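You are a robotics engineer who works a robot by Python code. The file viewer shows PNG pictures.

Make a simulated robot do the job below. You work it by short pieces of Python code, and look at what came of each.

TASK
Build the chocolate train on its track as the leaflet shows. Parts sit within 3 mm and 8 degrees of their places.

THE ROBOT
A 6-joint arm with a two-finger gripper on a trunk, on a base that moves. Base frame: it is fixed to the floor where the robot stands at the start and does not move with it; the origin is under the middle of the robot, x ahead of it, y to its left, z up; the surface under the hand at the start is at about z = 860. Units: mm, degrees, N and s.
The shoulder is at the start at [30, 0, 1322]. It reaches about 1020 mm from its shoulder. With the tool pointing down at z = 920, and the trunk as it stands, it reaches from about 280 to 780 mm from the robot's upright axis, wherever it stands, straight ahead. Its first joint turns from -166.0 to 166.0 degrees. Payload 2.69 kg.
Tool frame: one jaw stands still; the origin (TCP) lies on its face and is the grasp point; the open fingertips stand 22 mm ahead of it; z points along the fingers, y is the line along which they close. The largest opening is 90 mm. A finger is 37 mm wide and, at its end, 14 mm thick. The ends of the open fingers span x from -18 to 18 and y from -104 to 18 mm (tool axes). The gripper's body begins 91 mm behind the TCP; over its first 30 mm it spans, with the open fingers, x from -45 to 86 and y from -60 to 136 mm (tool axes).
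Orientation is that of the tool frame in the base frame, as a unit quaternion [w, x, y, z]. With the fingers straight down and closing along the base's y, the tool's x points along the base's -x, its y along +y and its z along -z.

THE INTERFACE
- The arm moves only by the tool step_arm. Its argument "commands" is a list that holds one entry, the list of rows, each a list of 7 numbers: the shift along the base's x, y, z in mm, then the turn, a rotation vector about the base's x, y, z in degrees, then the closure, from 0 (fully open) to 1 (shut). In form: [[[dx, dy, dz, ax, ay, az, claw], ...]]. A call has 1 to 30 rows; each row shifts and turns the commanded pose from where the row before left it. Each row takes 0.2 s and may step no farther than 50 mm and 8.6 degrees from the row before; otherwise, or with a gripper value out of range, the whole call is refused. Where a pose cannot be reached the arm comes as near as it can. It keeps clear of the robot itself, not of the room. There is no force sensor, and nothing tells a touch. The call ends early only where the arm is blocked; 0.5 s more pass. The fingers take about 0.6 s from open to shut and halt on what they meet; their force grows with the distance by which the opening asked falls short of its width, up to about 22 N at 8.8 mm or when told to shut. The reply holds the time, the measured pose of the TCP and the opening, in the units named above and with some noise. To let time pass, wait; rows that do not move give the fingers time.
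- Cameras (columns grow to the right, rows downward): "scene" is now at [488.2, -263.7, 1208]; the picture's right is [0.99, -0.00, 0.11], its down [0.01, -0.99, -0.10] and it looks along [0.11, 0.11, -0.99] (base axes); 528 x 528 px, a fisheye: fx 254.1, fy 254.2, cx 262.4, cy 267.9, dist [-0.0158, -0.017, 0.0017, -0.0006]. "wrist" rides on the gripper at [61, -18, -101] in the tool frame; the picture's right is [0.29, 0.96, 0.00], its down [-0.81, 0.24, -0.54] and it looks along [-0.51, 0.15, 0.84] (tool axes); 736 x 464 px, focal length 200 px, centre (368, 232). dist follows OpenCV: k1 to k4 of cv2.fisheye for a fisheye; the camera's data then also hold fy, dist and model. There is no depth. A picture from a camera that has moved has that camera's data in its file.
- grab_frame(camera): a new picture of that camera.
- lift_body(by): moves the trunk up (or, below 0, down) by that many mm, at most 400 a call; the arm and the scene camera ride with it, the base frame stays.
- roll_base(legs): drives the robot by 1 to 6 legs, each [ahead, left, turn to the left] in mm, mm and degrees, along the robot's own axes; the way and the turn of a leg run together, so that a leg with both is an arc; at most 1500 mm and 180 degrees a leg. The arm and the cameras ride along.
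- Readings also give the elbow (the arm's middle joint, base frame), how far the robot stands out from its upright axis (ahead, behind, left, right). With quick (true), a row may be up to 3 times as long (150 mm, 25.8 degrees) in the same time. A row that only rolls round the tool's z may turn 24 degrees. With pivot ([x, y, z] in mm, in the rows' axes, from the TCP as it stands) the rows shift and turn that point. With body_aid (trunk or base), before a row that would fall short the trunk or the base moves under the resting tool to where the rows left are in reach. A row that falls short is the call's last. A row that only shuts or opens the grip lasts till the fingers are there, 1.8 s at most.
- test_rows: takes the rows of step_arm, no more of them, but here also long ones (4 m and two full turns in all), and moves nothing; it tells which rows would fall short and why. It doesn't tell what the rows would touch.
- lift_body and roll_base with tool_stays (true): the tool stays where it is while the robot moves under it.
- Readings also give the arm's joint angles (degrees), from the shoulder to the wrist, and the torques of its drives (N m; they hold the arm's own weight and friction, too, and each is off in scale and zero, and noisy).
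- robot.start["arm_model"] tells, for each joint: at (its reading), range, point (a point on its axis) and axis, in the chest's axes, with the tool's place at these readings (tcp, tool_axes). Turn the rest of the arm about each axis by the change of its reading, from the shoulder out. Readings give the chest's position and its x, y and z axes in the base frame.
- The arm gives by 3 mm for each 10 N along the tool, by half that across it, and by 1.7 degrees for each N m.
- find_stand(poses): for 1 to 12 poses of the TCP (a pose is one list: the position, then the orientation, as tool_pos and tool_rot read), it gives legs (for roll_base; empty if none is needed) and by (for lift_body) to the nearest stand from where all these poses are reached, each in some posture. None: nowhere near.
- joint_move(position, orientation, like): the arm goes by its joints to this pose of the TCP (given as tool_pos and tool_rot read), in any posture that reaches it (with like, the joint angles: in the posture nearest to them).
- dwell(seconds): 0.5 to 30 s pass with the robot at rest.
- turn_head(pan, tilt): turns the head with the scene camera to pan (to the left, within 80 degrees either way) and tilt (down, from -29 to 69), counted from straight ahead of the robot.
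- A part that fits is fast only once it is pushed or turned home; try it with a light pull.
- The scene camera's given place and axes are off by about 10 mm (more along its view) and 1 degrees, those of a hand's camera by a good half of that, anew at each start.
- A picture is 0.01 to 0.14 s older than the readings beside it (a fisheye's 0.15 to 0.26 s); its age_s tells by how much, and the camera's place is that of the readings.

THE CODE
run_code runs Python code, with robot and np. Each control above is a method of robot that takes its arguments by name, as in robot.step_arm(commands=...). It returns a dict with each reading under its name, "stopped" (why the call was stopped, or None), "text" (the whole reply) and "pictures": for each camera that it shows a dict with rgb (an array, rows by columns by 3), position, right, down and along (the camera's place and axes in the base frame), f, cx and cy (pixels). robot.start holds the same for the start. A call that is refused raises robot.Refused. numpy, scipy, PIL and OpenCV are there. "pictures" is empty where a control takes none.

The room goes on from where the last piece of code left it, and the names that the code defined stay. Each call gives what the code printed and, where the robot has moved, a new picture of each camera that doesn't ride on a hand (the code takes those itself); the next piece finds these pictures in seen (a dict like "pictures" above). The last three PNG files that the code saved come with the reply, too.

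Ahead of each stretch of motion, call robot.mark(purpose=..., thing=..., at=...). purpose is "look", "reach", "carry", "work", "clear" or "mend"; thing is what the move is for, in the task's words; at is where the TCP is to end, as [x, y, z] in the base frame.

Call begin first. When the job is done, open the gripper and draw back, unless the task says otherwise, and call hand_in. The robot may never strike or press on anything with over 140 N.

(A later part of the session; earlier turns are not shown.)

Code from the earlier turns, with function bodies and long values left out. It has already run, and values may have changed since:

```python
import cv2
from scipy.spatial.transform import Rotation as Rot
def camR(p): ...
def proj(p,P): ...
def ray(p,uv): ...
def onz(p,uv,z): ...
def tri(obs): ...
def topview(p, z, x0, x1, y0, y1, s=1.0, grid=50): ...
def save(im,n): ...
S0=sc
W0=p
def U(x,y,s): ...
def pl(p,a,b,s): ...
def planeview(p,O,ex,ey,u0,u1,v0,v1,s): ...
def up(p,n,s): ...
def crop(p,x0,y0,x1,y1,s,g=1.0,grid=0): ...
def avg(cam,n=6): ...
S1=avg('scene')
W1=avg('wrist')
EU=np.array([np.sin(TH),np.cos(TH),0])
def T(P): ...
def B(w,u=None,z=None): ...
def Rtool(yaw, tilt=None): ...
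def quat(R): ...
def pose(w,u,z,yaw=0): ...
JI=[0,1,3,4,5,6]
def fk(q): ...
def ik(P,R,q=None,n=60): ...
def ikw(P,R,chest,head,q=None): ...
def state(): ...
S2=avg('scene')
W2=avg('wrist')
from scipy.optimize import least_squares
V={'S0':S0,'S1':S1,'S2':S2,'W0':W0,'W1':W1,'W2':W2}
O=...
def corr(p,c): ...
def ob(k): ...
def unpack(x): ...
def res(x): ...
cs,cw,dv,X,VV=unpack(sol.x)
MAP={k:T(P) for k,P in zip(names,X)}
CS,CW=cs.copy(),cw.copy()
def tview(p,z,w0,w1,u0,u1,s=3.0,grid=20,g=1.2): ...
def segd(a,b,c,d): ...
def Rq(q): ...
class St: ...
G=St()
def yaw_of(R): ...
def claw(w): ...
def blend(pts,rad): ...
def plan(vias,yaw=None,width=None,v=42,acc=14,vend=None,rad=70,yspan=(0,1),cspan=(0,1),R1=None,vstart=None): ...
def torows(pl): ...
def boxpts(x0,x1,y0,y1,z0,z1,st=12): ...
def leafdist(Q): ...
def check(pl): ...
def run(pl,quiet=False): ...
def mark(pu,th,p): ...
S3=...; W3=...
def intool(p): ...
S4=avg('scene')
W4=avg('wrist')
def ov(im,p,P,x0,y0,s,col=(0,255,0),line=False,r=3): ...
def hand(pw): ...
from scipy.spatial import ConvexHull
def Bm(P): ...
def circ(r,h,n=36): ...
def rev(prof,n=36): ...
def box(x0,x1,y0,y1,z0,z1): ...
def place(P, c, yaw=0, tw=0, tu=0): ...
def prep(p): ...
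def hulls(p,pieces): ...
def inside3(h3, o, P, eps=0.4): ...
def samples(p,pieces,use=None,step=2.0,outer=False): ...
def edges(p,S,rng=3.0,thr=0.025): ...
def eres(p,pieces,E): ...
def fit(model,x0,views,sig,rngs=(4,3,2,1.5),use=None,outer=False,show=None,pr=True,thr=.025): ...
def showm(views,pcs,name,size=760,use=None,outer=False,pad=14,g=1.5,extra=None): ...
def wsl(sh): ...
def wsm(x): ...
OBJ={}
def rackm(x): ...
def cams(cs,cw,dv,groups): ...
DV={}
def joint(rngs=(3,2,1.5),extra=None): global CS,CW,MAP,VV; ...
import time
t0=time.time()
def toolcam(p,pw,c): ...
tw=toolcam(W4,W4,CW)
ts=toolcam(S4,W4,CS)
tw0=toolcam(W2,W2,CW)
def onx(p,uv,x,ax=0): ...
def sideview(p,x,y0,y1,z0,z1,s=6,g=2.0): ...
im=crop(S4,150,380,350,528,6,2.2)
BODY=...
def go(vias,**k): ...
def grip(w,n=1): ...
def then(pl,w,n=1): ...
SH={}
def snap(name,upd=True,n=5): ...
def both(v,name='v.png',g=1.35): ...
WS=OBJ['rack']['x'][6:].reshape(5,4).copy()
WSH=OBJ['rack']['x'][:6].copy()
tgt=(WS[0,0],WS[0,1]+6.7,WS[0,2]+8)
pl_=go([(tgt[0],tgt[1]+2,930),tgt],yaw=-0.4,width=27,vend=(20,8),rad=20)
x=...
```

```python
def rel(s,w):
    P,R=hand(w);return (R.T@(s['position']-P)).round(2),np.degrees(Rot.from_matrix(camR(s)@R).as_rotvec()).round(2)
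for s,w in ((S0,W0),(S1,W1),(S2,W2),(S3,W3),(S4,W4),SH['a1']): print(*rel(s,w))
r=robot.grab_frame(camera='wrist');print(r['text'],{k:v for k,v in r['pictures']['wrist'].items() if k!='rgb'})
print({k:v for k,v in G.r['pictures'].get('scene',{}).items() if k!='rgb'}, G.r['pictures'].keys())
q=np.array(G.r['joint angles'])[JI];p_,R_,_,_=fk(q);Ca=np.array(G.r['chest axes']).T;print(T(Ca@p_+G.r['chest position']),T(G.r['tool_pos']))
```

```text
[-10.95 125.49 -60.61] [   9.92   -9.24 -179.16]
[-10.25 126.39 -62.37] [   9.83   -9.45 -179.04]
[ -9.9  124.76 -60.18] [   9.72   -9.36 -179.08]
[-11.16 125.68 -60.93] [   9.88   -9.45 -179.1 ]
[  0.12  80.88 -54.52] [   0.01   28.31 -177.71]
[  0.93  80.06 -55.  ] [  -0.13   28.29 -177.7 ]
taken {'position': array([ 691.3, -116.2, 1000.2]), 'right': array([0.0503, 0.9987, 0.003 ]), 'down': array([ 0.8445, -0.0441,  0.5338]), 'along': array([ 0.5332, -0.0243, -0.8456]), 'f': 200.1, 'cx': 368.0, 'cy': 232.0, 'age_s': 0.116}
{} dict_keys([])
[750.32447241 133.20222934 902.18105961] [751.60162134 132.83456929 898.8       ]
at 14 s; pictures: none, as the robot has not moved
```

```python
Mr=np.array([[0.289,0.957,0.0],[-0.809,0.244,-0.535],[-0.512,0.155,0.845]]);u_,s_,vt_=np.linalg.svd(Mr);Mr=u_@vt_
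MW=(np.array([61,-18.5,-101.5]),Mr)
def meanR(Rs): return Rot.from_matrix(np.array(Rs)).mean().as_matrix()
def mount(prs):
    ps=[];Rs=[]
    for s,w in prs:
        P,R=hand(w);ps.append(R.T@(s['position']-P));Rs.append(camR(s)@R)
    return np.mean(ps,0),meanR(Rs)
MS_old=mount([(S0,W0),(S1,W1),(S2,W2),(S3,W3)]);MS=mount([(S4,W4),SH['a1']])
FM_S=np.zeros((528,528),np.uint8);cv2.fillPoly(FM_S,[np.array([[194,404],[306,406],[311,460],[320,500],[320,527],[170,527],[173,490],[187,465]])],1)
FM_W=np.zeros((464,736),np.uint8);cv2.fillPoly(FM_W,[np.array([[381,193],[394,193],[404,203],[415,243],[430,246],[440,281],[486,375],[480,425],[545,440],[560,390],[620,366],[736,366],[736,464],[0,464],[0,390],[85,380],[140,315],[225,305],[240,360],[235,398],[368,408],[366,228]])],1)
def fuse(s,w,tp=None,ms=None):
    ms=ms or MS
    Rw=camR(w).T@MW[1];Rs=camR(s).T@ms[1];R=meanR([Rw,Rs])
    Ps=[np.array(w['position'])-R@MW[0],np.array(s['position'])-R@ms[0]]
    if tp is not None: Ps.append(np.array(tp)+R@TPB)
    P=np.mean(Ps,0);out=[]
    for p,m,fm in((s,ms,FM_S if ms is MS else None),(w,MW,FM_W)):
        q=dict(prep(p));q['position']=P+R@m[0];q['right'],q['down'],q['along']=m[1]@R.T
        if fm is not None: q['bad']=q['bad']|fm
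        out.append(q)
    return P,R,out,Ps
TPB=np.array([0,-.3,-1.2])
raw={'0':(S0,W0,[476.3,-389.5,1146.0],MS_old),'1':(S1,W1,[476.6,-388.9,1290.0],MS_old),'2':(S2,W2,[594.4,-231.6,1291.4],MS_old),'3':(S3,W3,[752.9,-113.2,1010.2],MS_old),'4':(S4,W4,[753.3,-113.4,1010.2],MS),'a1':SH['a1']+(G.r['tool_pos'],MS)}
HP={}
for g,(s,w,tp,ms) in raw.items():
    P,R,o,Ps=fuse(s,w,tp,ms);V['S'+g],V['W'+g]=o;HP[g]=(P,R);print(g,T(P).round(1),[T(p-P).round(1).tolist() for p in Ps])
DV.clear()
OBJ['rack']['views']=['S2','S3','S4','W4','Sa1','Wa1','S1']
joint(rngs=(3,2,1.5))
print(OBJ['rack']['x'][:6].round(2));print(OBJ['rack']['x'][6:].reshape(5,4).round(1));print({k:MAP[k].round(1).tolist() for k in('tFL','tBL','stand','rack1','cream','dome')})
showm([VV['Sa1'],VV['Wa1']],rackm(OBJ['rack']['x']),'a.png',use=range(10))
```

```text
0 [ 577.8 -212.9 1147. ] [[0.1, 0.3, 0.1], [0.4, 0.4, -0.3], [-0.6, -0.6, 0.2]]
1 [ 578.1 -213.1 1290.9] [[0.6, -0.4, -0.8], [0.1, 0.2, 0.5], [-0.8, 0.2, 0.3]]
2 [ 638.4  -25.1 1292.5] [[0.6, 0.8, 0.3], [0.3, -0.2, -0.5], [-0.9, -0.7, 0.1]]
3 [ 748.9  137.4 1011.6] [[-0.2, -0.2, 0.2], [0.4, -0.1, 0.0], [-0.2, 0.4, -0.2]]
4 [ 749.3  137.4 1011.6] [[-0.1, -0.4, 0.2], [0.3, 0.1, -0.0], [-0.1, 0.3, -0.2]]
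a1 [752.  132.8 899.1] [[0.4, 0.4, -0.6], [0.0, -0.0, -0.3], [-0.4, -0.3, 0.9]]
CS [ 5.94 -3.11 23.07  0.05  0.21  1.04] +- [1.98 1.07 0.9  0.09 0.05 0.09]
CW [-2.01  1.01 -1.71  0.99  0.43 -0.64] +- [1.28 1.77 1.03 0.06 0.08 0.1 ]
{'0': [0.19, -0.01, -0.05, -0.04, 0.0, -0.04], '1': [-0.48, 0.05, 0.05, 0.02, 0.03, 0.01], '2': [0.17, 0.21, -0.12, -0.03, -0.02, 0.04], '3': [0.95, -0.88, -0.5, -0.01, -0.05, -0.0], '4': [-0.18, 0.13, 0.59, 0.03, -0.01, 0.03], 'a1': [-0.67, 0.5, 0.03, 0.01, 0.0, -0.0]}
rack {'S2': (377, 0.17), 'S3': (1026, 0.13), 'S4': (907, 0.12), 'W4': (572, 0.23), 'Sa1': (499, 0.26), 'Wa1': (882, 0.22), 'S1': (306, 0.17)}
[ 5.72 29.97  4.31 23.11 45.75 19.64]
[[751.3 124.  890.3  -0.6]
 [752.  187.7 890.4  -1. ]
 [752.7 251.5 890.8  -0.7]
 [753.5 312.7 890.7  -0.5]
 [754.4 379.1 890.5  -0.6]]
{'tFL': [256.9, 488.1, 860.1], 'tBL': [833.8, 483.9, 860.1], 'stand': [666.0, 158.5, 860.5], 'rack1': [696.1, 87.8, 869.6], 'cream': [630.0, 258.8, 896.4], 'dome': [553.7, 266.9, 868.7]}
at 14 s; pictures: a.png
```

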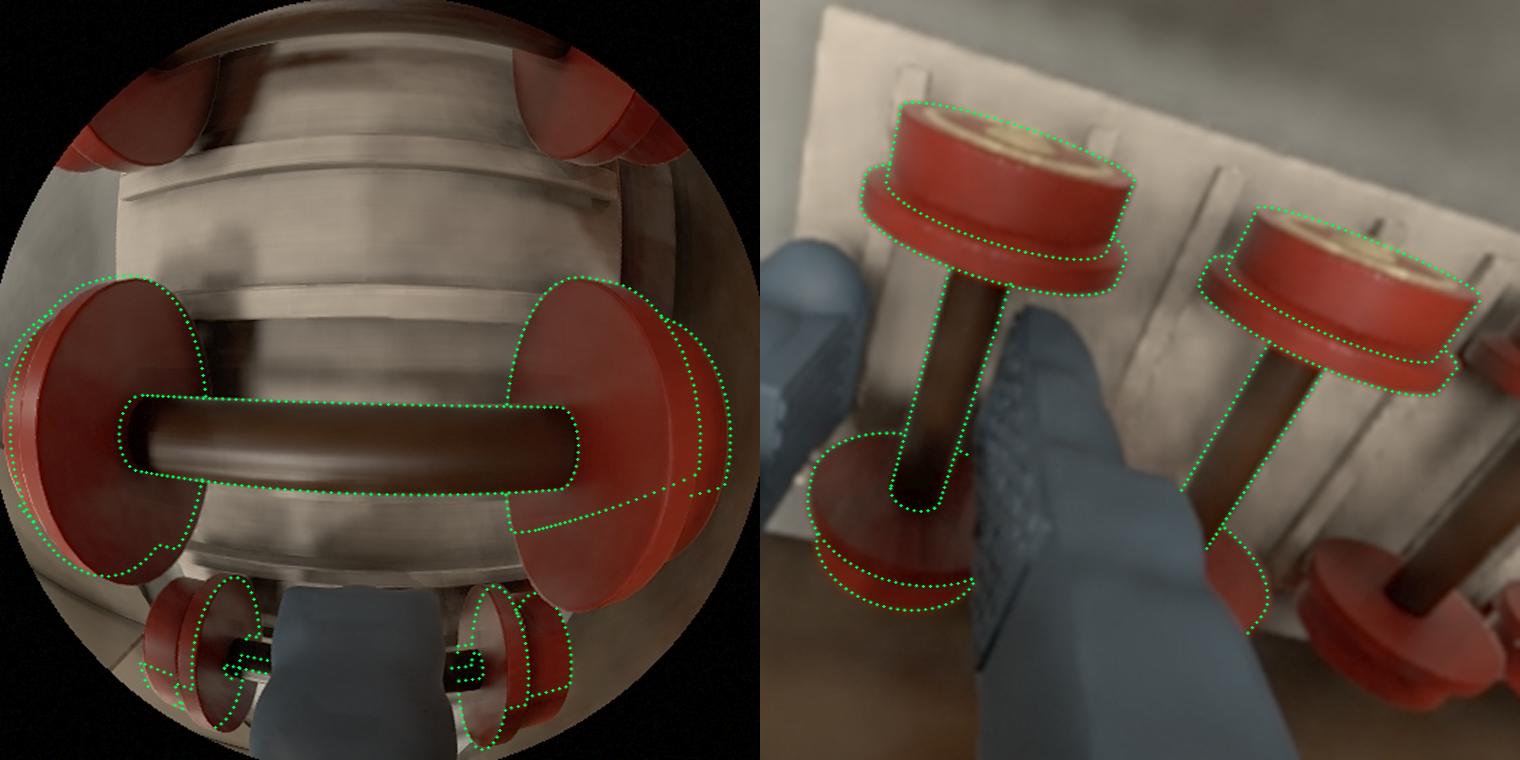

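```python
def hulls(p,pieces):
    o=np.array(p['position']);out=[]
    for P in pieces:
        c=P.mean(0)-o;c/=np.linalg.norm(c);e1=np.cross(c,[0.3,0.5,0.1]);e1/=np.linalg.norm(e1);e2=np.cross(c,e1)
        out.append(ConvexHull(np.c_[(P-o)@e1,(P-o)@e2]/np.maximum((P-o)@c,1)[:,None],qhull_options='QJ'))
    return out,None
def snap(name,upd=True,n=5):
    w=avg('wrist',n);s=avg('scene',n);P,R,o,Ps=fuse(s,w,G.r['tool_pos'])
    if upd: G.off=P-G.P
    SH[name]=o;HP[name]=(P,R);G.H=(P,R)
    print(name,'hand',T(P).round(1),'off',T(P-G.P).round(1),'yaw %.2f'%yaw_of(R),'tilt',T(np.degrees(Rot.from_matrix(R@Rtool(yaw_of(R)).T).as_rotvec())).round(2)[:2],'spread %.1f'%np.abs(np.array(Ps)-P).max())
    return vw(name)
def vw(*names): return [corr(p,c) for n in names for p,c in zip(SH[n],(CS,CW))]
for g in raw: SH[g]=[V['S'+g],V['W'+g]]
WS=OBJ['rack']['x'][6:].reshape(5,4).copy();WSH=OBJ['rack']['x'][:6].copy()
mark('reach','wheelset',(752,130.5,899))
p1=G.P-2.5*EU
run([(G.P-1.5*EU,G.R,claw(20)),(p1,G.R,claw(12)),(p1,G.R,claw(2))])
v=snap('a2');both(v)
x=fit(wsm,np.r_[WS[0],0,WSH],v,[3,3,3,2,2]+[0]*6,show='a.png')
def inhand(c,name): P,R=HP[name];return R.T@(B(*c[:3])-P)
print(inhand(x,'a2'))
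```

```text
t 14.4 cmd [752.7 129.2 896.3] meas-cmd [-1.2 -0.8  1.8] rot [ 0.17  0.38 -0.18] grip 10.3 q [24.9, 92.0, 0.0, 50.7, 0.4, 37.5, -5.8] tq [-2.47, -34.21, 2.52, -5.63, 0.43, 0.21, -0.44] chest [125.9, 156.0, 1466.4]
a2 hand [752.4 129.1 898.8] off [-0.3 -0.1  2.4] yaw -0.74 tilt [0.19 0.24] spread 1.1
[752.4, 123.3, 889.5, -1.2, 0.0, 5.7, 30.0, 4.3, 23.1, 45.8, 19.6] n [403, 198] med [0.17, 0.27]
[-0.12610103 -5.82329003  9.19798724]
at 14 s; pictures: scene, v.png, a.png
```

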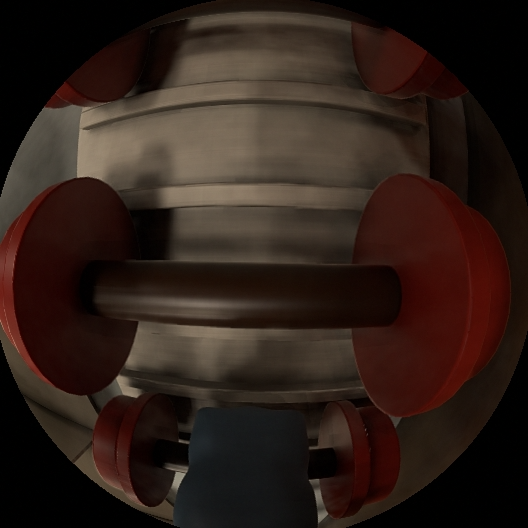

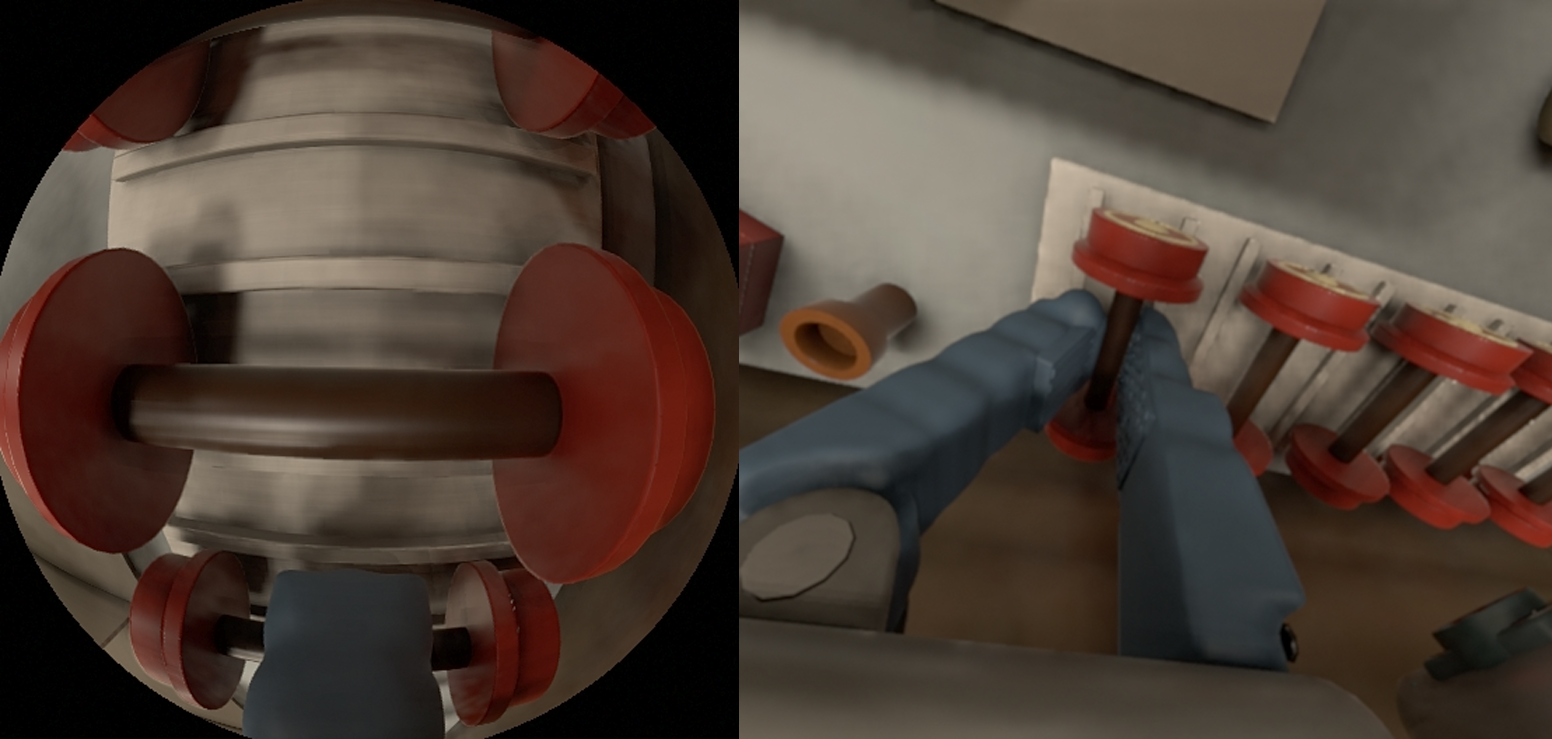

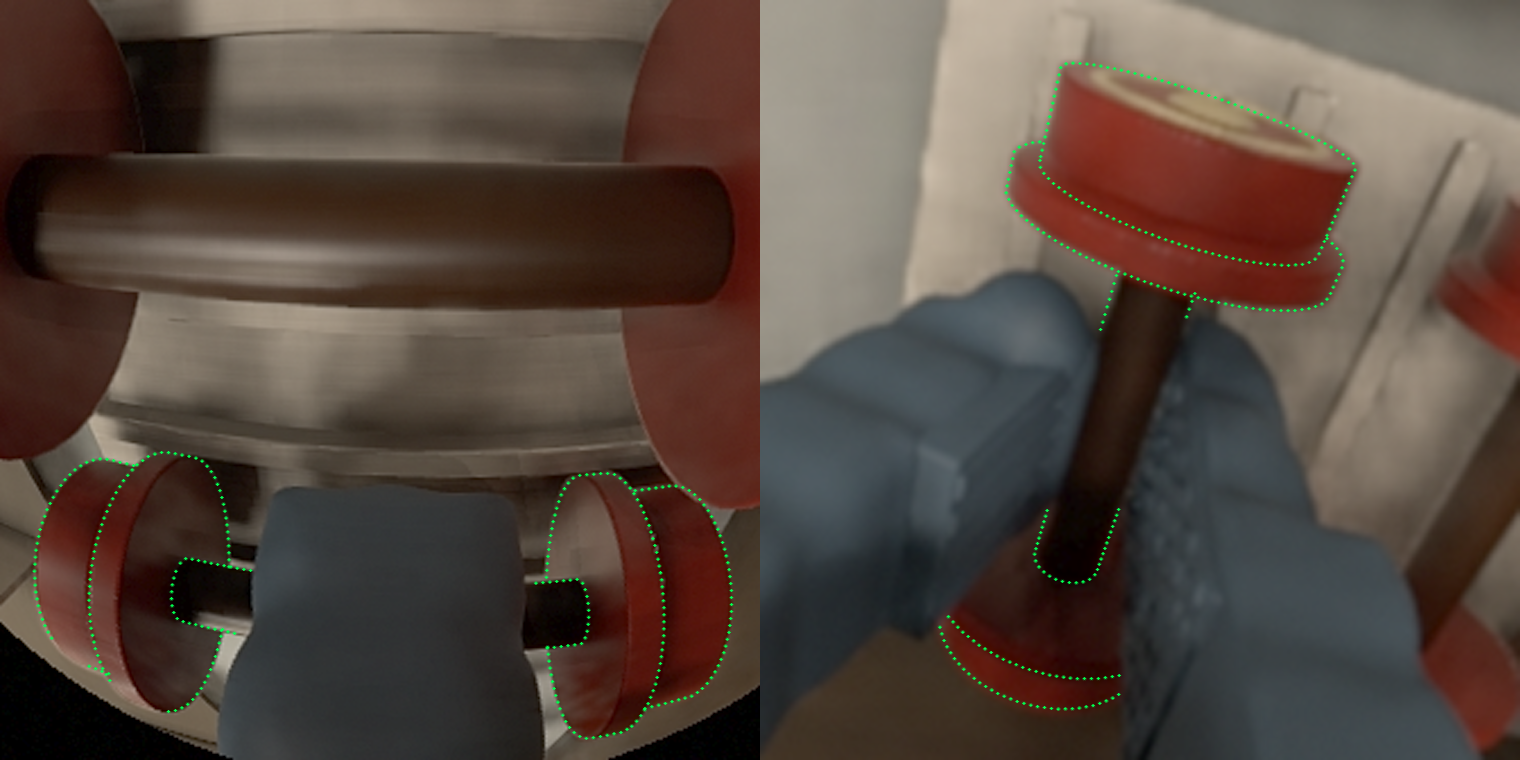

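```python
BODY0=BODY.copy()
def hold(P=None):
    global BODY
    BODY=BODY0 if P is None else np.vstack([BODY0,P])
hold(boxpts(-47,47,-30,18,-15,33))
pl_=go([(752,130,965),(730,255,1000),(520,262,1000),(356,130,990),(355,130,950)],yaw=-0.2,rad=[50,80,90,35],vstart=(12,8))
if check(pl_):
    mark('carry','wheelset',(355,130,918)); run(pl_); v=snap('b1');up(v[0],'s.png',3);up(v[1],'w.png',2)
```

```text
rows 18 hand-leaflet 19 arm axis-leaflet 112 ikerr 0.0 q end [ 34.  74. 132.  -0. -26. -15.] | every row is in reach
t 18.5 cmd [355.3 130.1 947.6] meas-cmd [-3.1  0.9  2.3] rot [ 0.08  0.24 -0.38] grip 10.3 q [33.5, 73.8, 0.0, 132.7, -0.1, -26.4, -14.0] tq [-1.59, -22.9, 2.43, 5.43, 0.16, 0.35, -0.43] chest [123.2, 157.6, 1467.3]
b1 hand [353.  131.1 950.5] off [-2.3  1.   2.9] yaw -0.66 tilt [0.11 0.06] spread 0.9
at 18 s; pictures: scene, s.png, w.png
```

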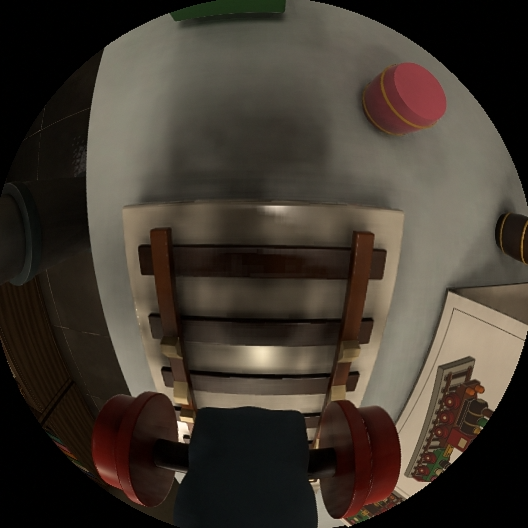

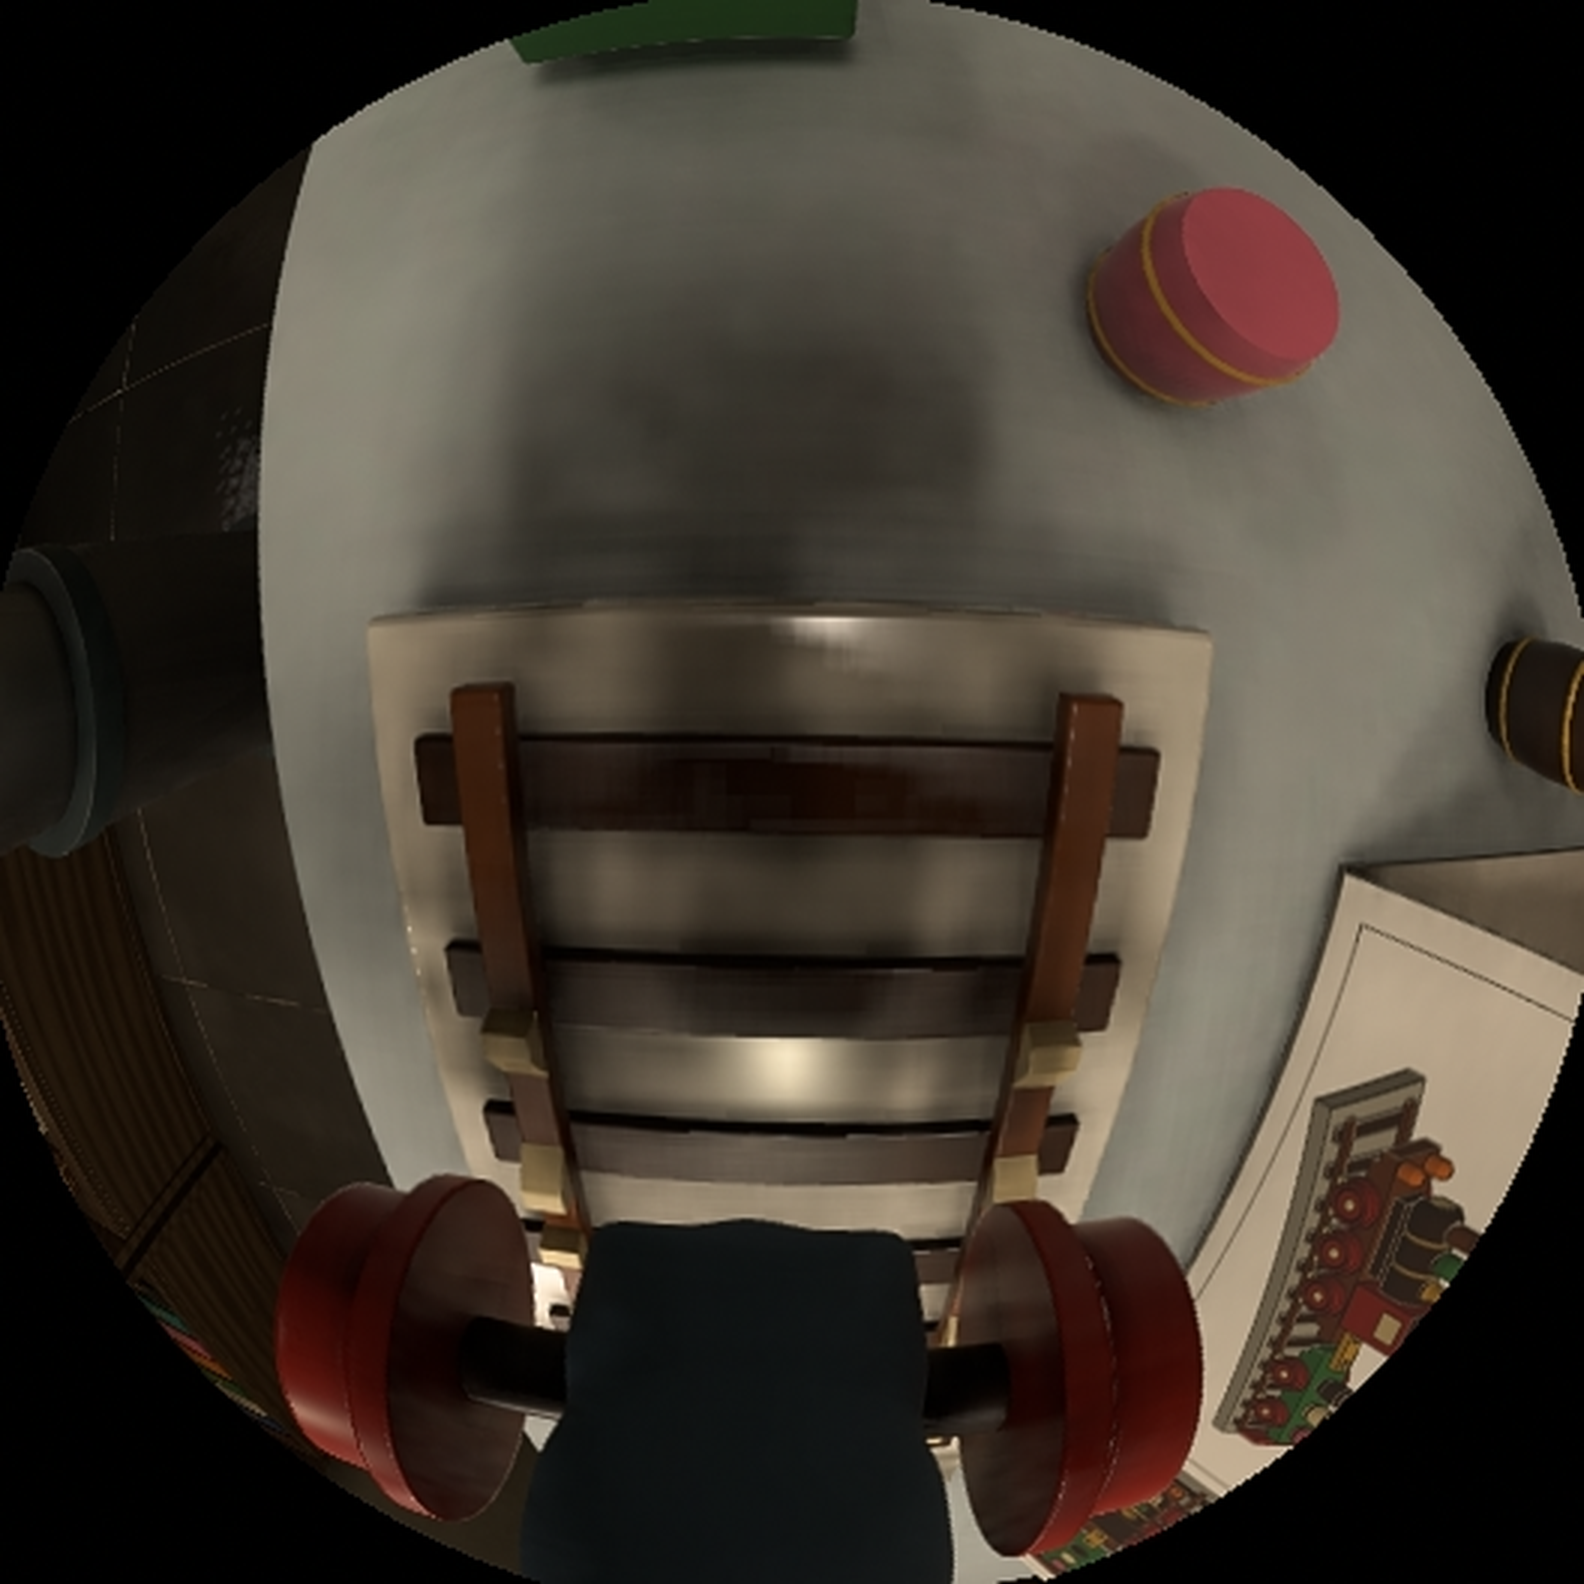

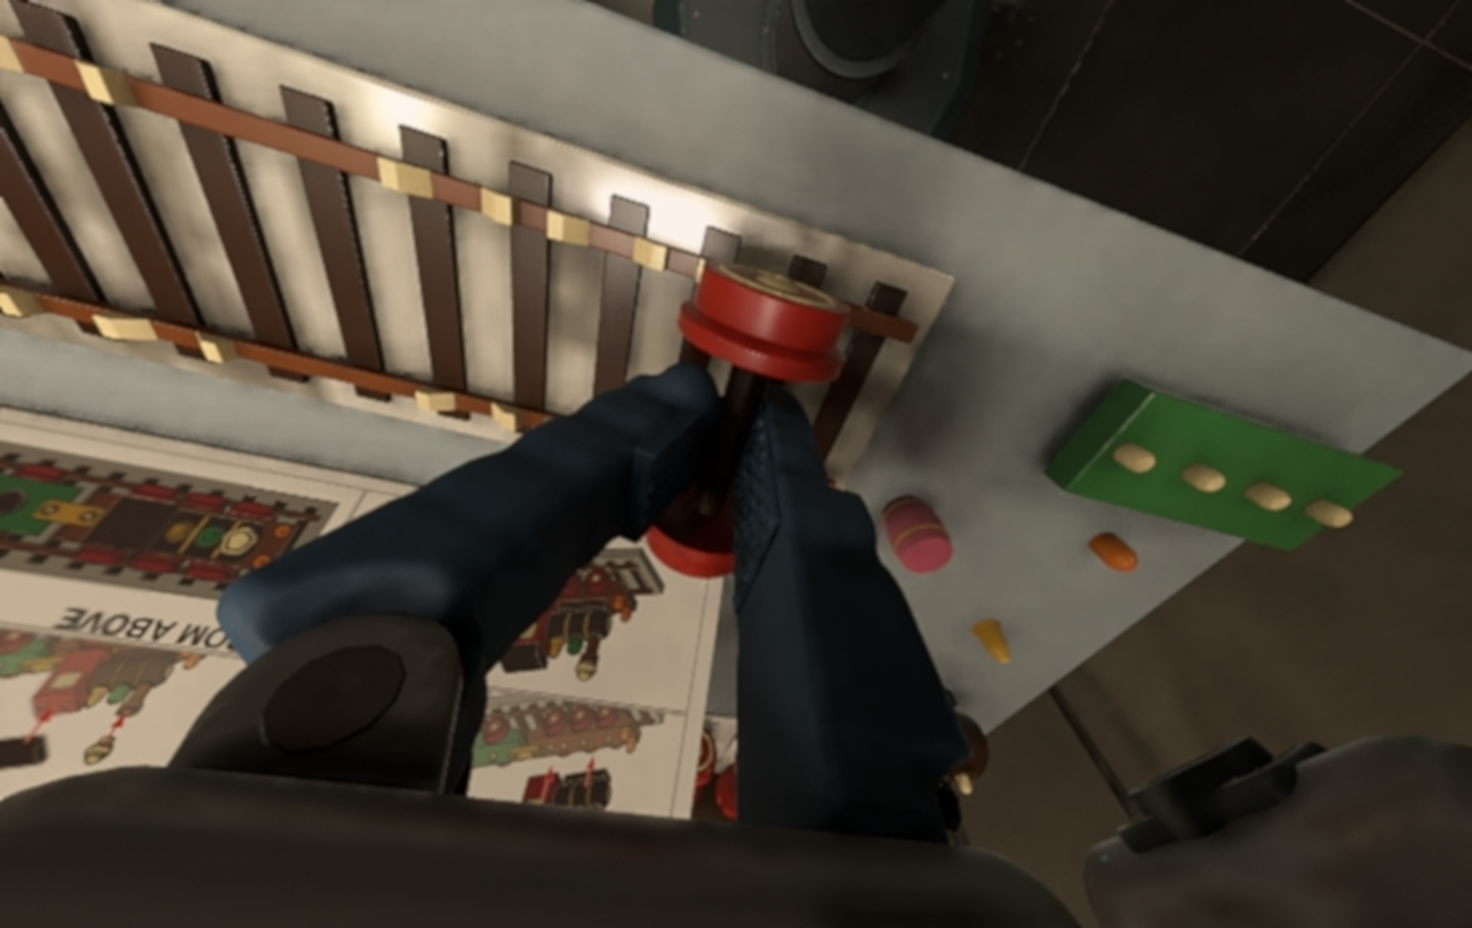

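```python
def subdiv(P): return P
def trackm(x):
    w0,u0,zr,yaw,ga,rw,rh,sl,sw,sh,pit,re=x[:12];L=[]
    for s in(1,-1): L.append(box(s*ga-rw/2,s*ga+rw/2,-387,re,-rh,0))
    for k in range(12): L.append(box(-sl,sl,-k*pit-sw/2,-k*pit+sw/2,-rh-sh,-rh))
    return [place(P,(w0,u0,zr),yaw) for P in L]
def heldws(name,c):
    P,R=HP[name];return [(Q+c)@R.T+P for Q in wsl(WSH)]
ih=inhand(x,'a2');v=vw('b1')
occ=heldws('b1',ih)
xt=fit(lambda x:trackm(x)+occ,[355,177,889,-.6,41,7,7,52,13,3,33.8,15],v,[5,5,5,1,3,2,3,4,3,2,1,5],rngs=(7,5,3,2,1.5),use=range(14),show='a.png')
x=fit(wsm,np.r_[T(HP['b1'][0]+HP['b1'][1]@ih),-.7,0,WSH],v,[3,3,3,2,2]+[0]*6);print(inhand(x,'b1'))
save(np.vstack([tview(v[0],xt[2]+3,290,420,40,220,7,10),tview(v[1],xt[2]+3,290,420,-140,220,3.5,10)]),'b.png')
```

```text
[357.8, 177.5, 891.1, -0.7, 40.7, 6.5, 7.9, 54.7, 13.4, 2.6, 34.5, 14.5] n [810, 1697] med [0.15, 0.18]
[353.1, 125.8, 941.5, -1.0, -0.1, 5.7, 30.0, 4.3, 23.1, 45.8, 19.6] n [416, 196] med [0.21, 0.27]
[-0.10396081 -5.32852288  9.01541603]
at 18 s; pictures: a.png, b.png
```

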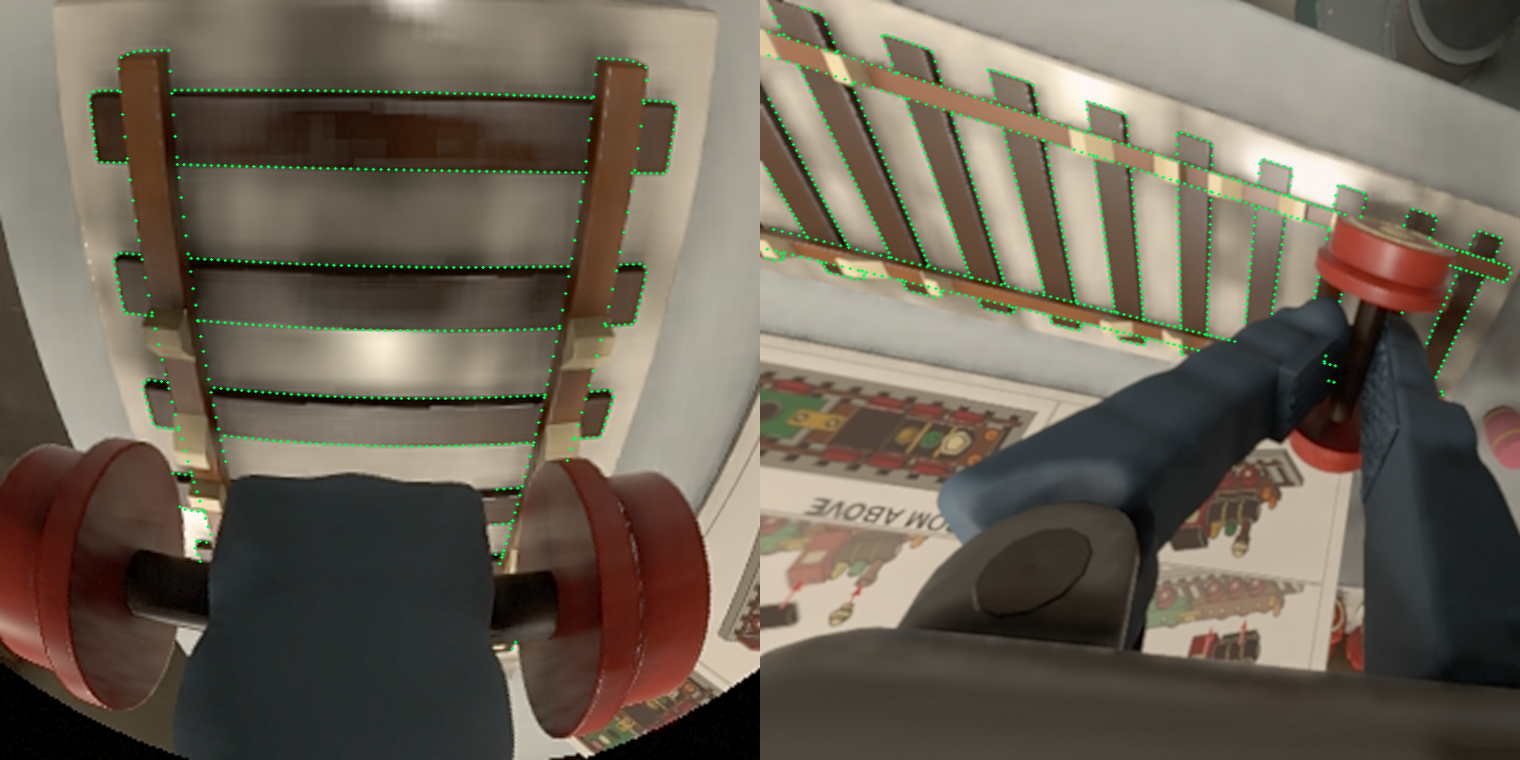

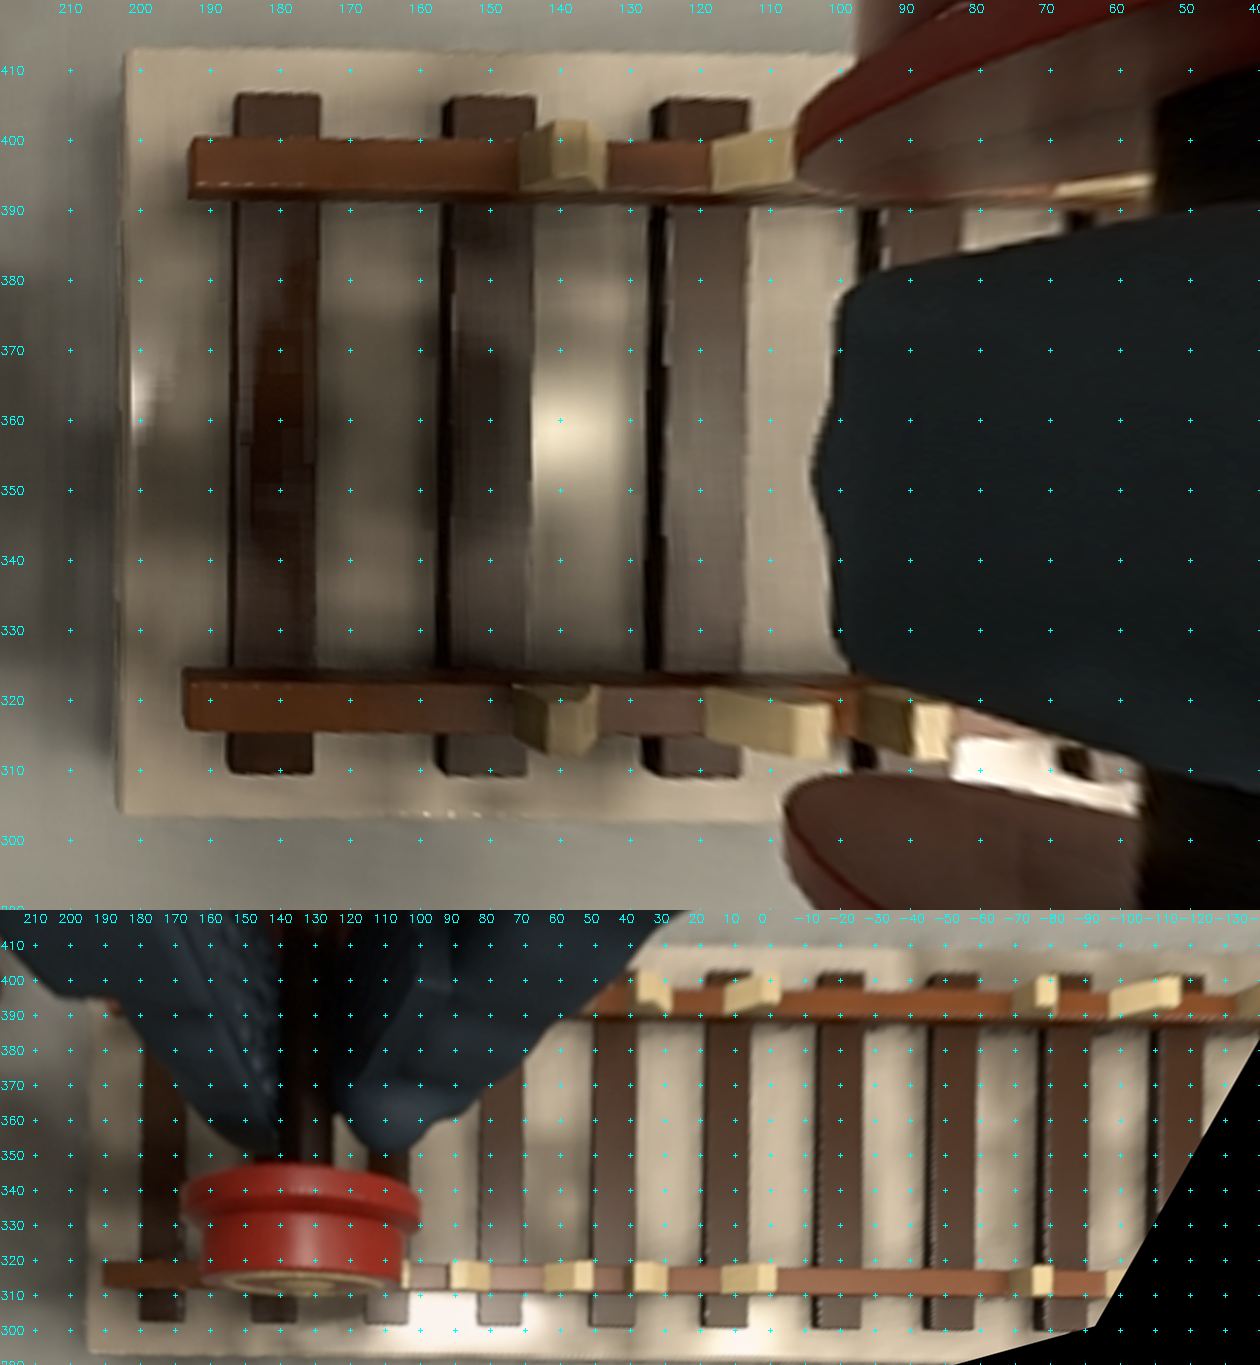

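```python
TRK=xt.copy()
def tk(P): return place(P,(TRK[0],TRK[1],TRK[2]),TRK[3])   # track-local -> base
def chockm(x):
    a,b,c,h,hw=x[5:];L=[]
    for u in x[:5]:
        for s in(1,-1):
            for d in(1,-1):
                L.append(tk(np.array([[s*TRK[4]+e*hw,u-TRK[1]+d*y,z] for e in(1,-1) for y,z in((a,0),(b,h),(c,0))])))
    return L
xc=fit(lambda x:chockm(x)+occ,[123.5,71,20,-93,-160,8,17,21,6,3.7],v+vw('0'),[3]*5+[3,3,3,3,1],rngs=(4,3,2,1.5),use=range(20))
showm([v[0]],chockm(xc)+occ,'a.png',use=range(6),size=1000);showm([v[1]],chockm(xc)+occ,'b.png',use=range(4,12),size=1000)
```

```text
[123.6, 71.2, 19.7, -92.5, -158.1, 7.8, 19.3, 20.1, 7.1, 3.8] n [158, 348, 280, 294] med [0.29, 0.31, 0.27, 0.27]
at 18 s; pictures: a.png, b.png
```

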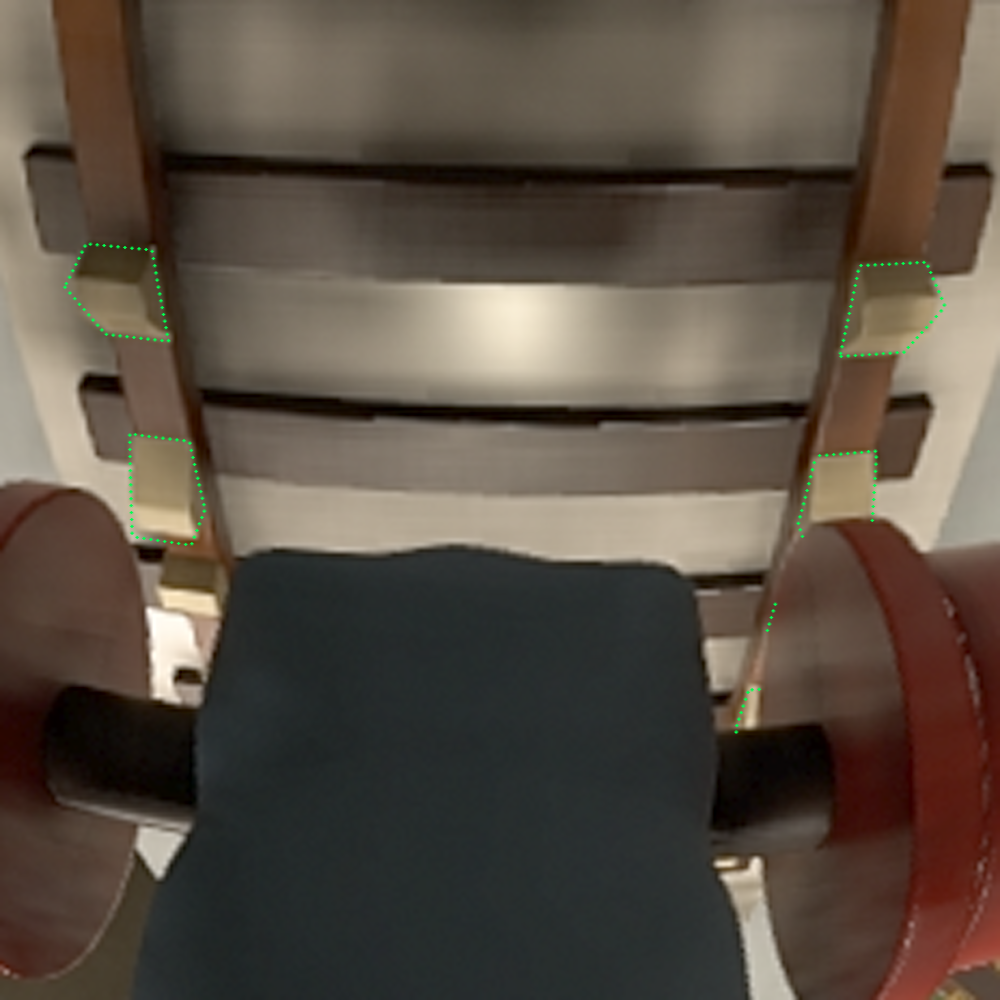

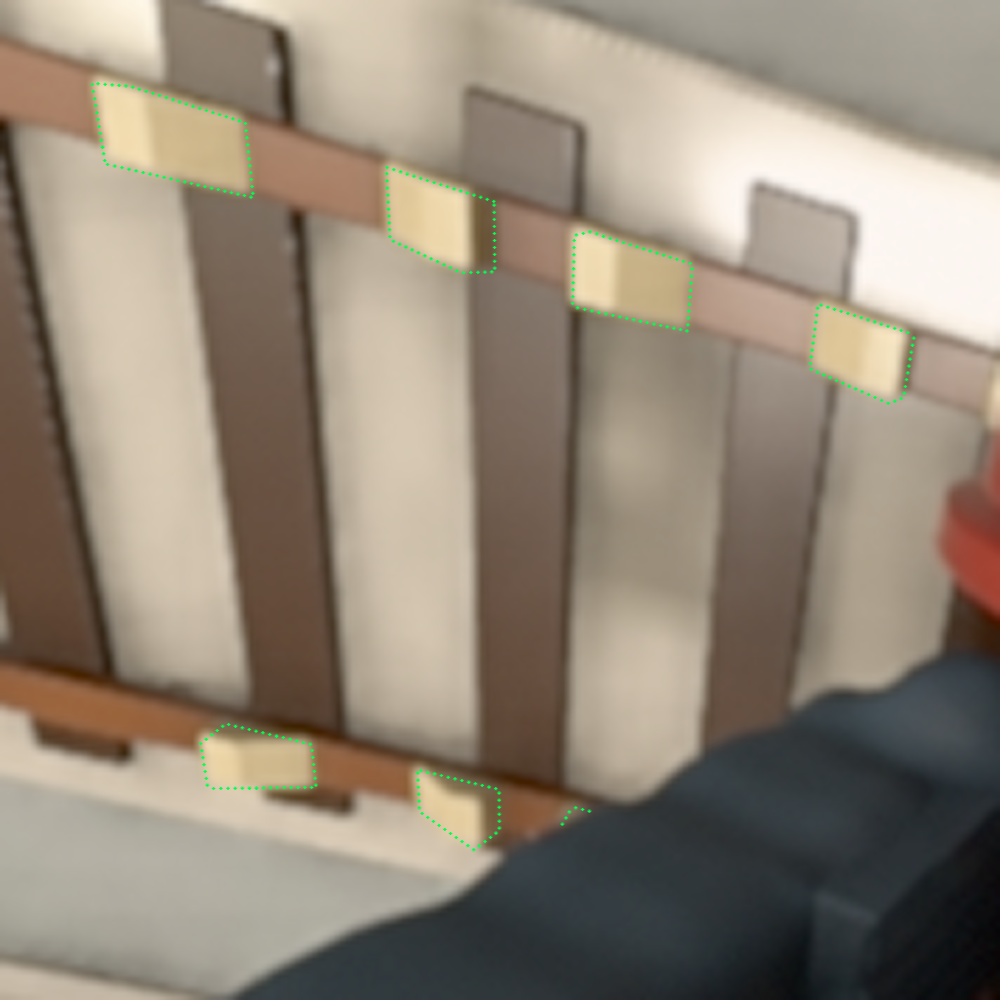

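```python
CH=xc[:5].copy()
def onTrack(u,dw=0): return np.array([TRK[0]+dw-np.sin(np.radians(TRK[3]))*(u-TRK[1]),u])
def lower(cur,tgt,dyaw=0,slow=(8,5),over=0):
    d=np.array(tgt,float)-cur;h=T(G.H[0]);e=h+d;e[2]-=over
    vias=[(e[0],e[1],h[2]+0.35*d[2]),e] if np.hypot(*d[:2])>1.2 and d[2]<-8 else [e]
    return go(vias,yaw=yaw_of(G.R)+dyaw,vend=slow,rad=8,yspan=(0,.5),v=16,acc=8)
tg=np.r_[onTrack(CH[0]),TRK[2]+WSH[5]+.3]
pl_=lower(x[:3],tg,dyaw=TRK[3]-x[3]);mark('carry','wheelset',T(pl_[-1][0]));run(pl_)
v=snap('b2');both(v)
def trackfix(v,occ=[],show=None):
    y=fit(lambda y:trackm(np.r_[y,TRK[4:]])+occ,TRK[:4],v,[3,3,3,.5],rngs=(5,3,2),use=range(14),show=show,pr=False);print('track shift',(y-TRK[:4]).round(2));return y
x=fit(wsm,np.r_[T(HP['b2'][0]+HP['b2'][1]@ih),-.7,0,WSH],v,[3,3,3,2,2]+[0]*6);print(inhand(x,'b2'),'err',(x[:3]-tg).round(1))
y=trackfix(v,wsm(x),'a.png')
```

```text
t 19.8 cmd [359.5 127.9 917.1] meas-cmd [-1.5 -0.2  2. ] rot [ 0.07  0.25 -0.24] grip 10.3 q [33.7, 78.2, 0.0, 128.2, -0.1, -26.3, -14.6] tq [-0.99, -24.31, 2.26, 5.35, 0.13, 0.12, -0.45] chest [123.3, 157.5, 1467.3]
b2 hand [358.  128.3 919.6] off [-1.5  0.4  2.5] yaw -0.15 tilt [0.11 0.15] spread 0.9
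[358.1, 122.9, 910.6, -0.6, 0.1, 5.7, 30.0, 4.3, 23.1, 45.8, 19.6] n [404, 210] med [0.26, 0.22]
[-0.18697689 -5.43756072  9.02339203] err [ 1.  -0.7 -0.5]
track shift [-0.65  0.48  0.07  0.19]
at 20 s; pictures: scene, v.png, a.png
```

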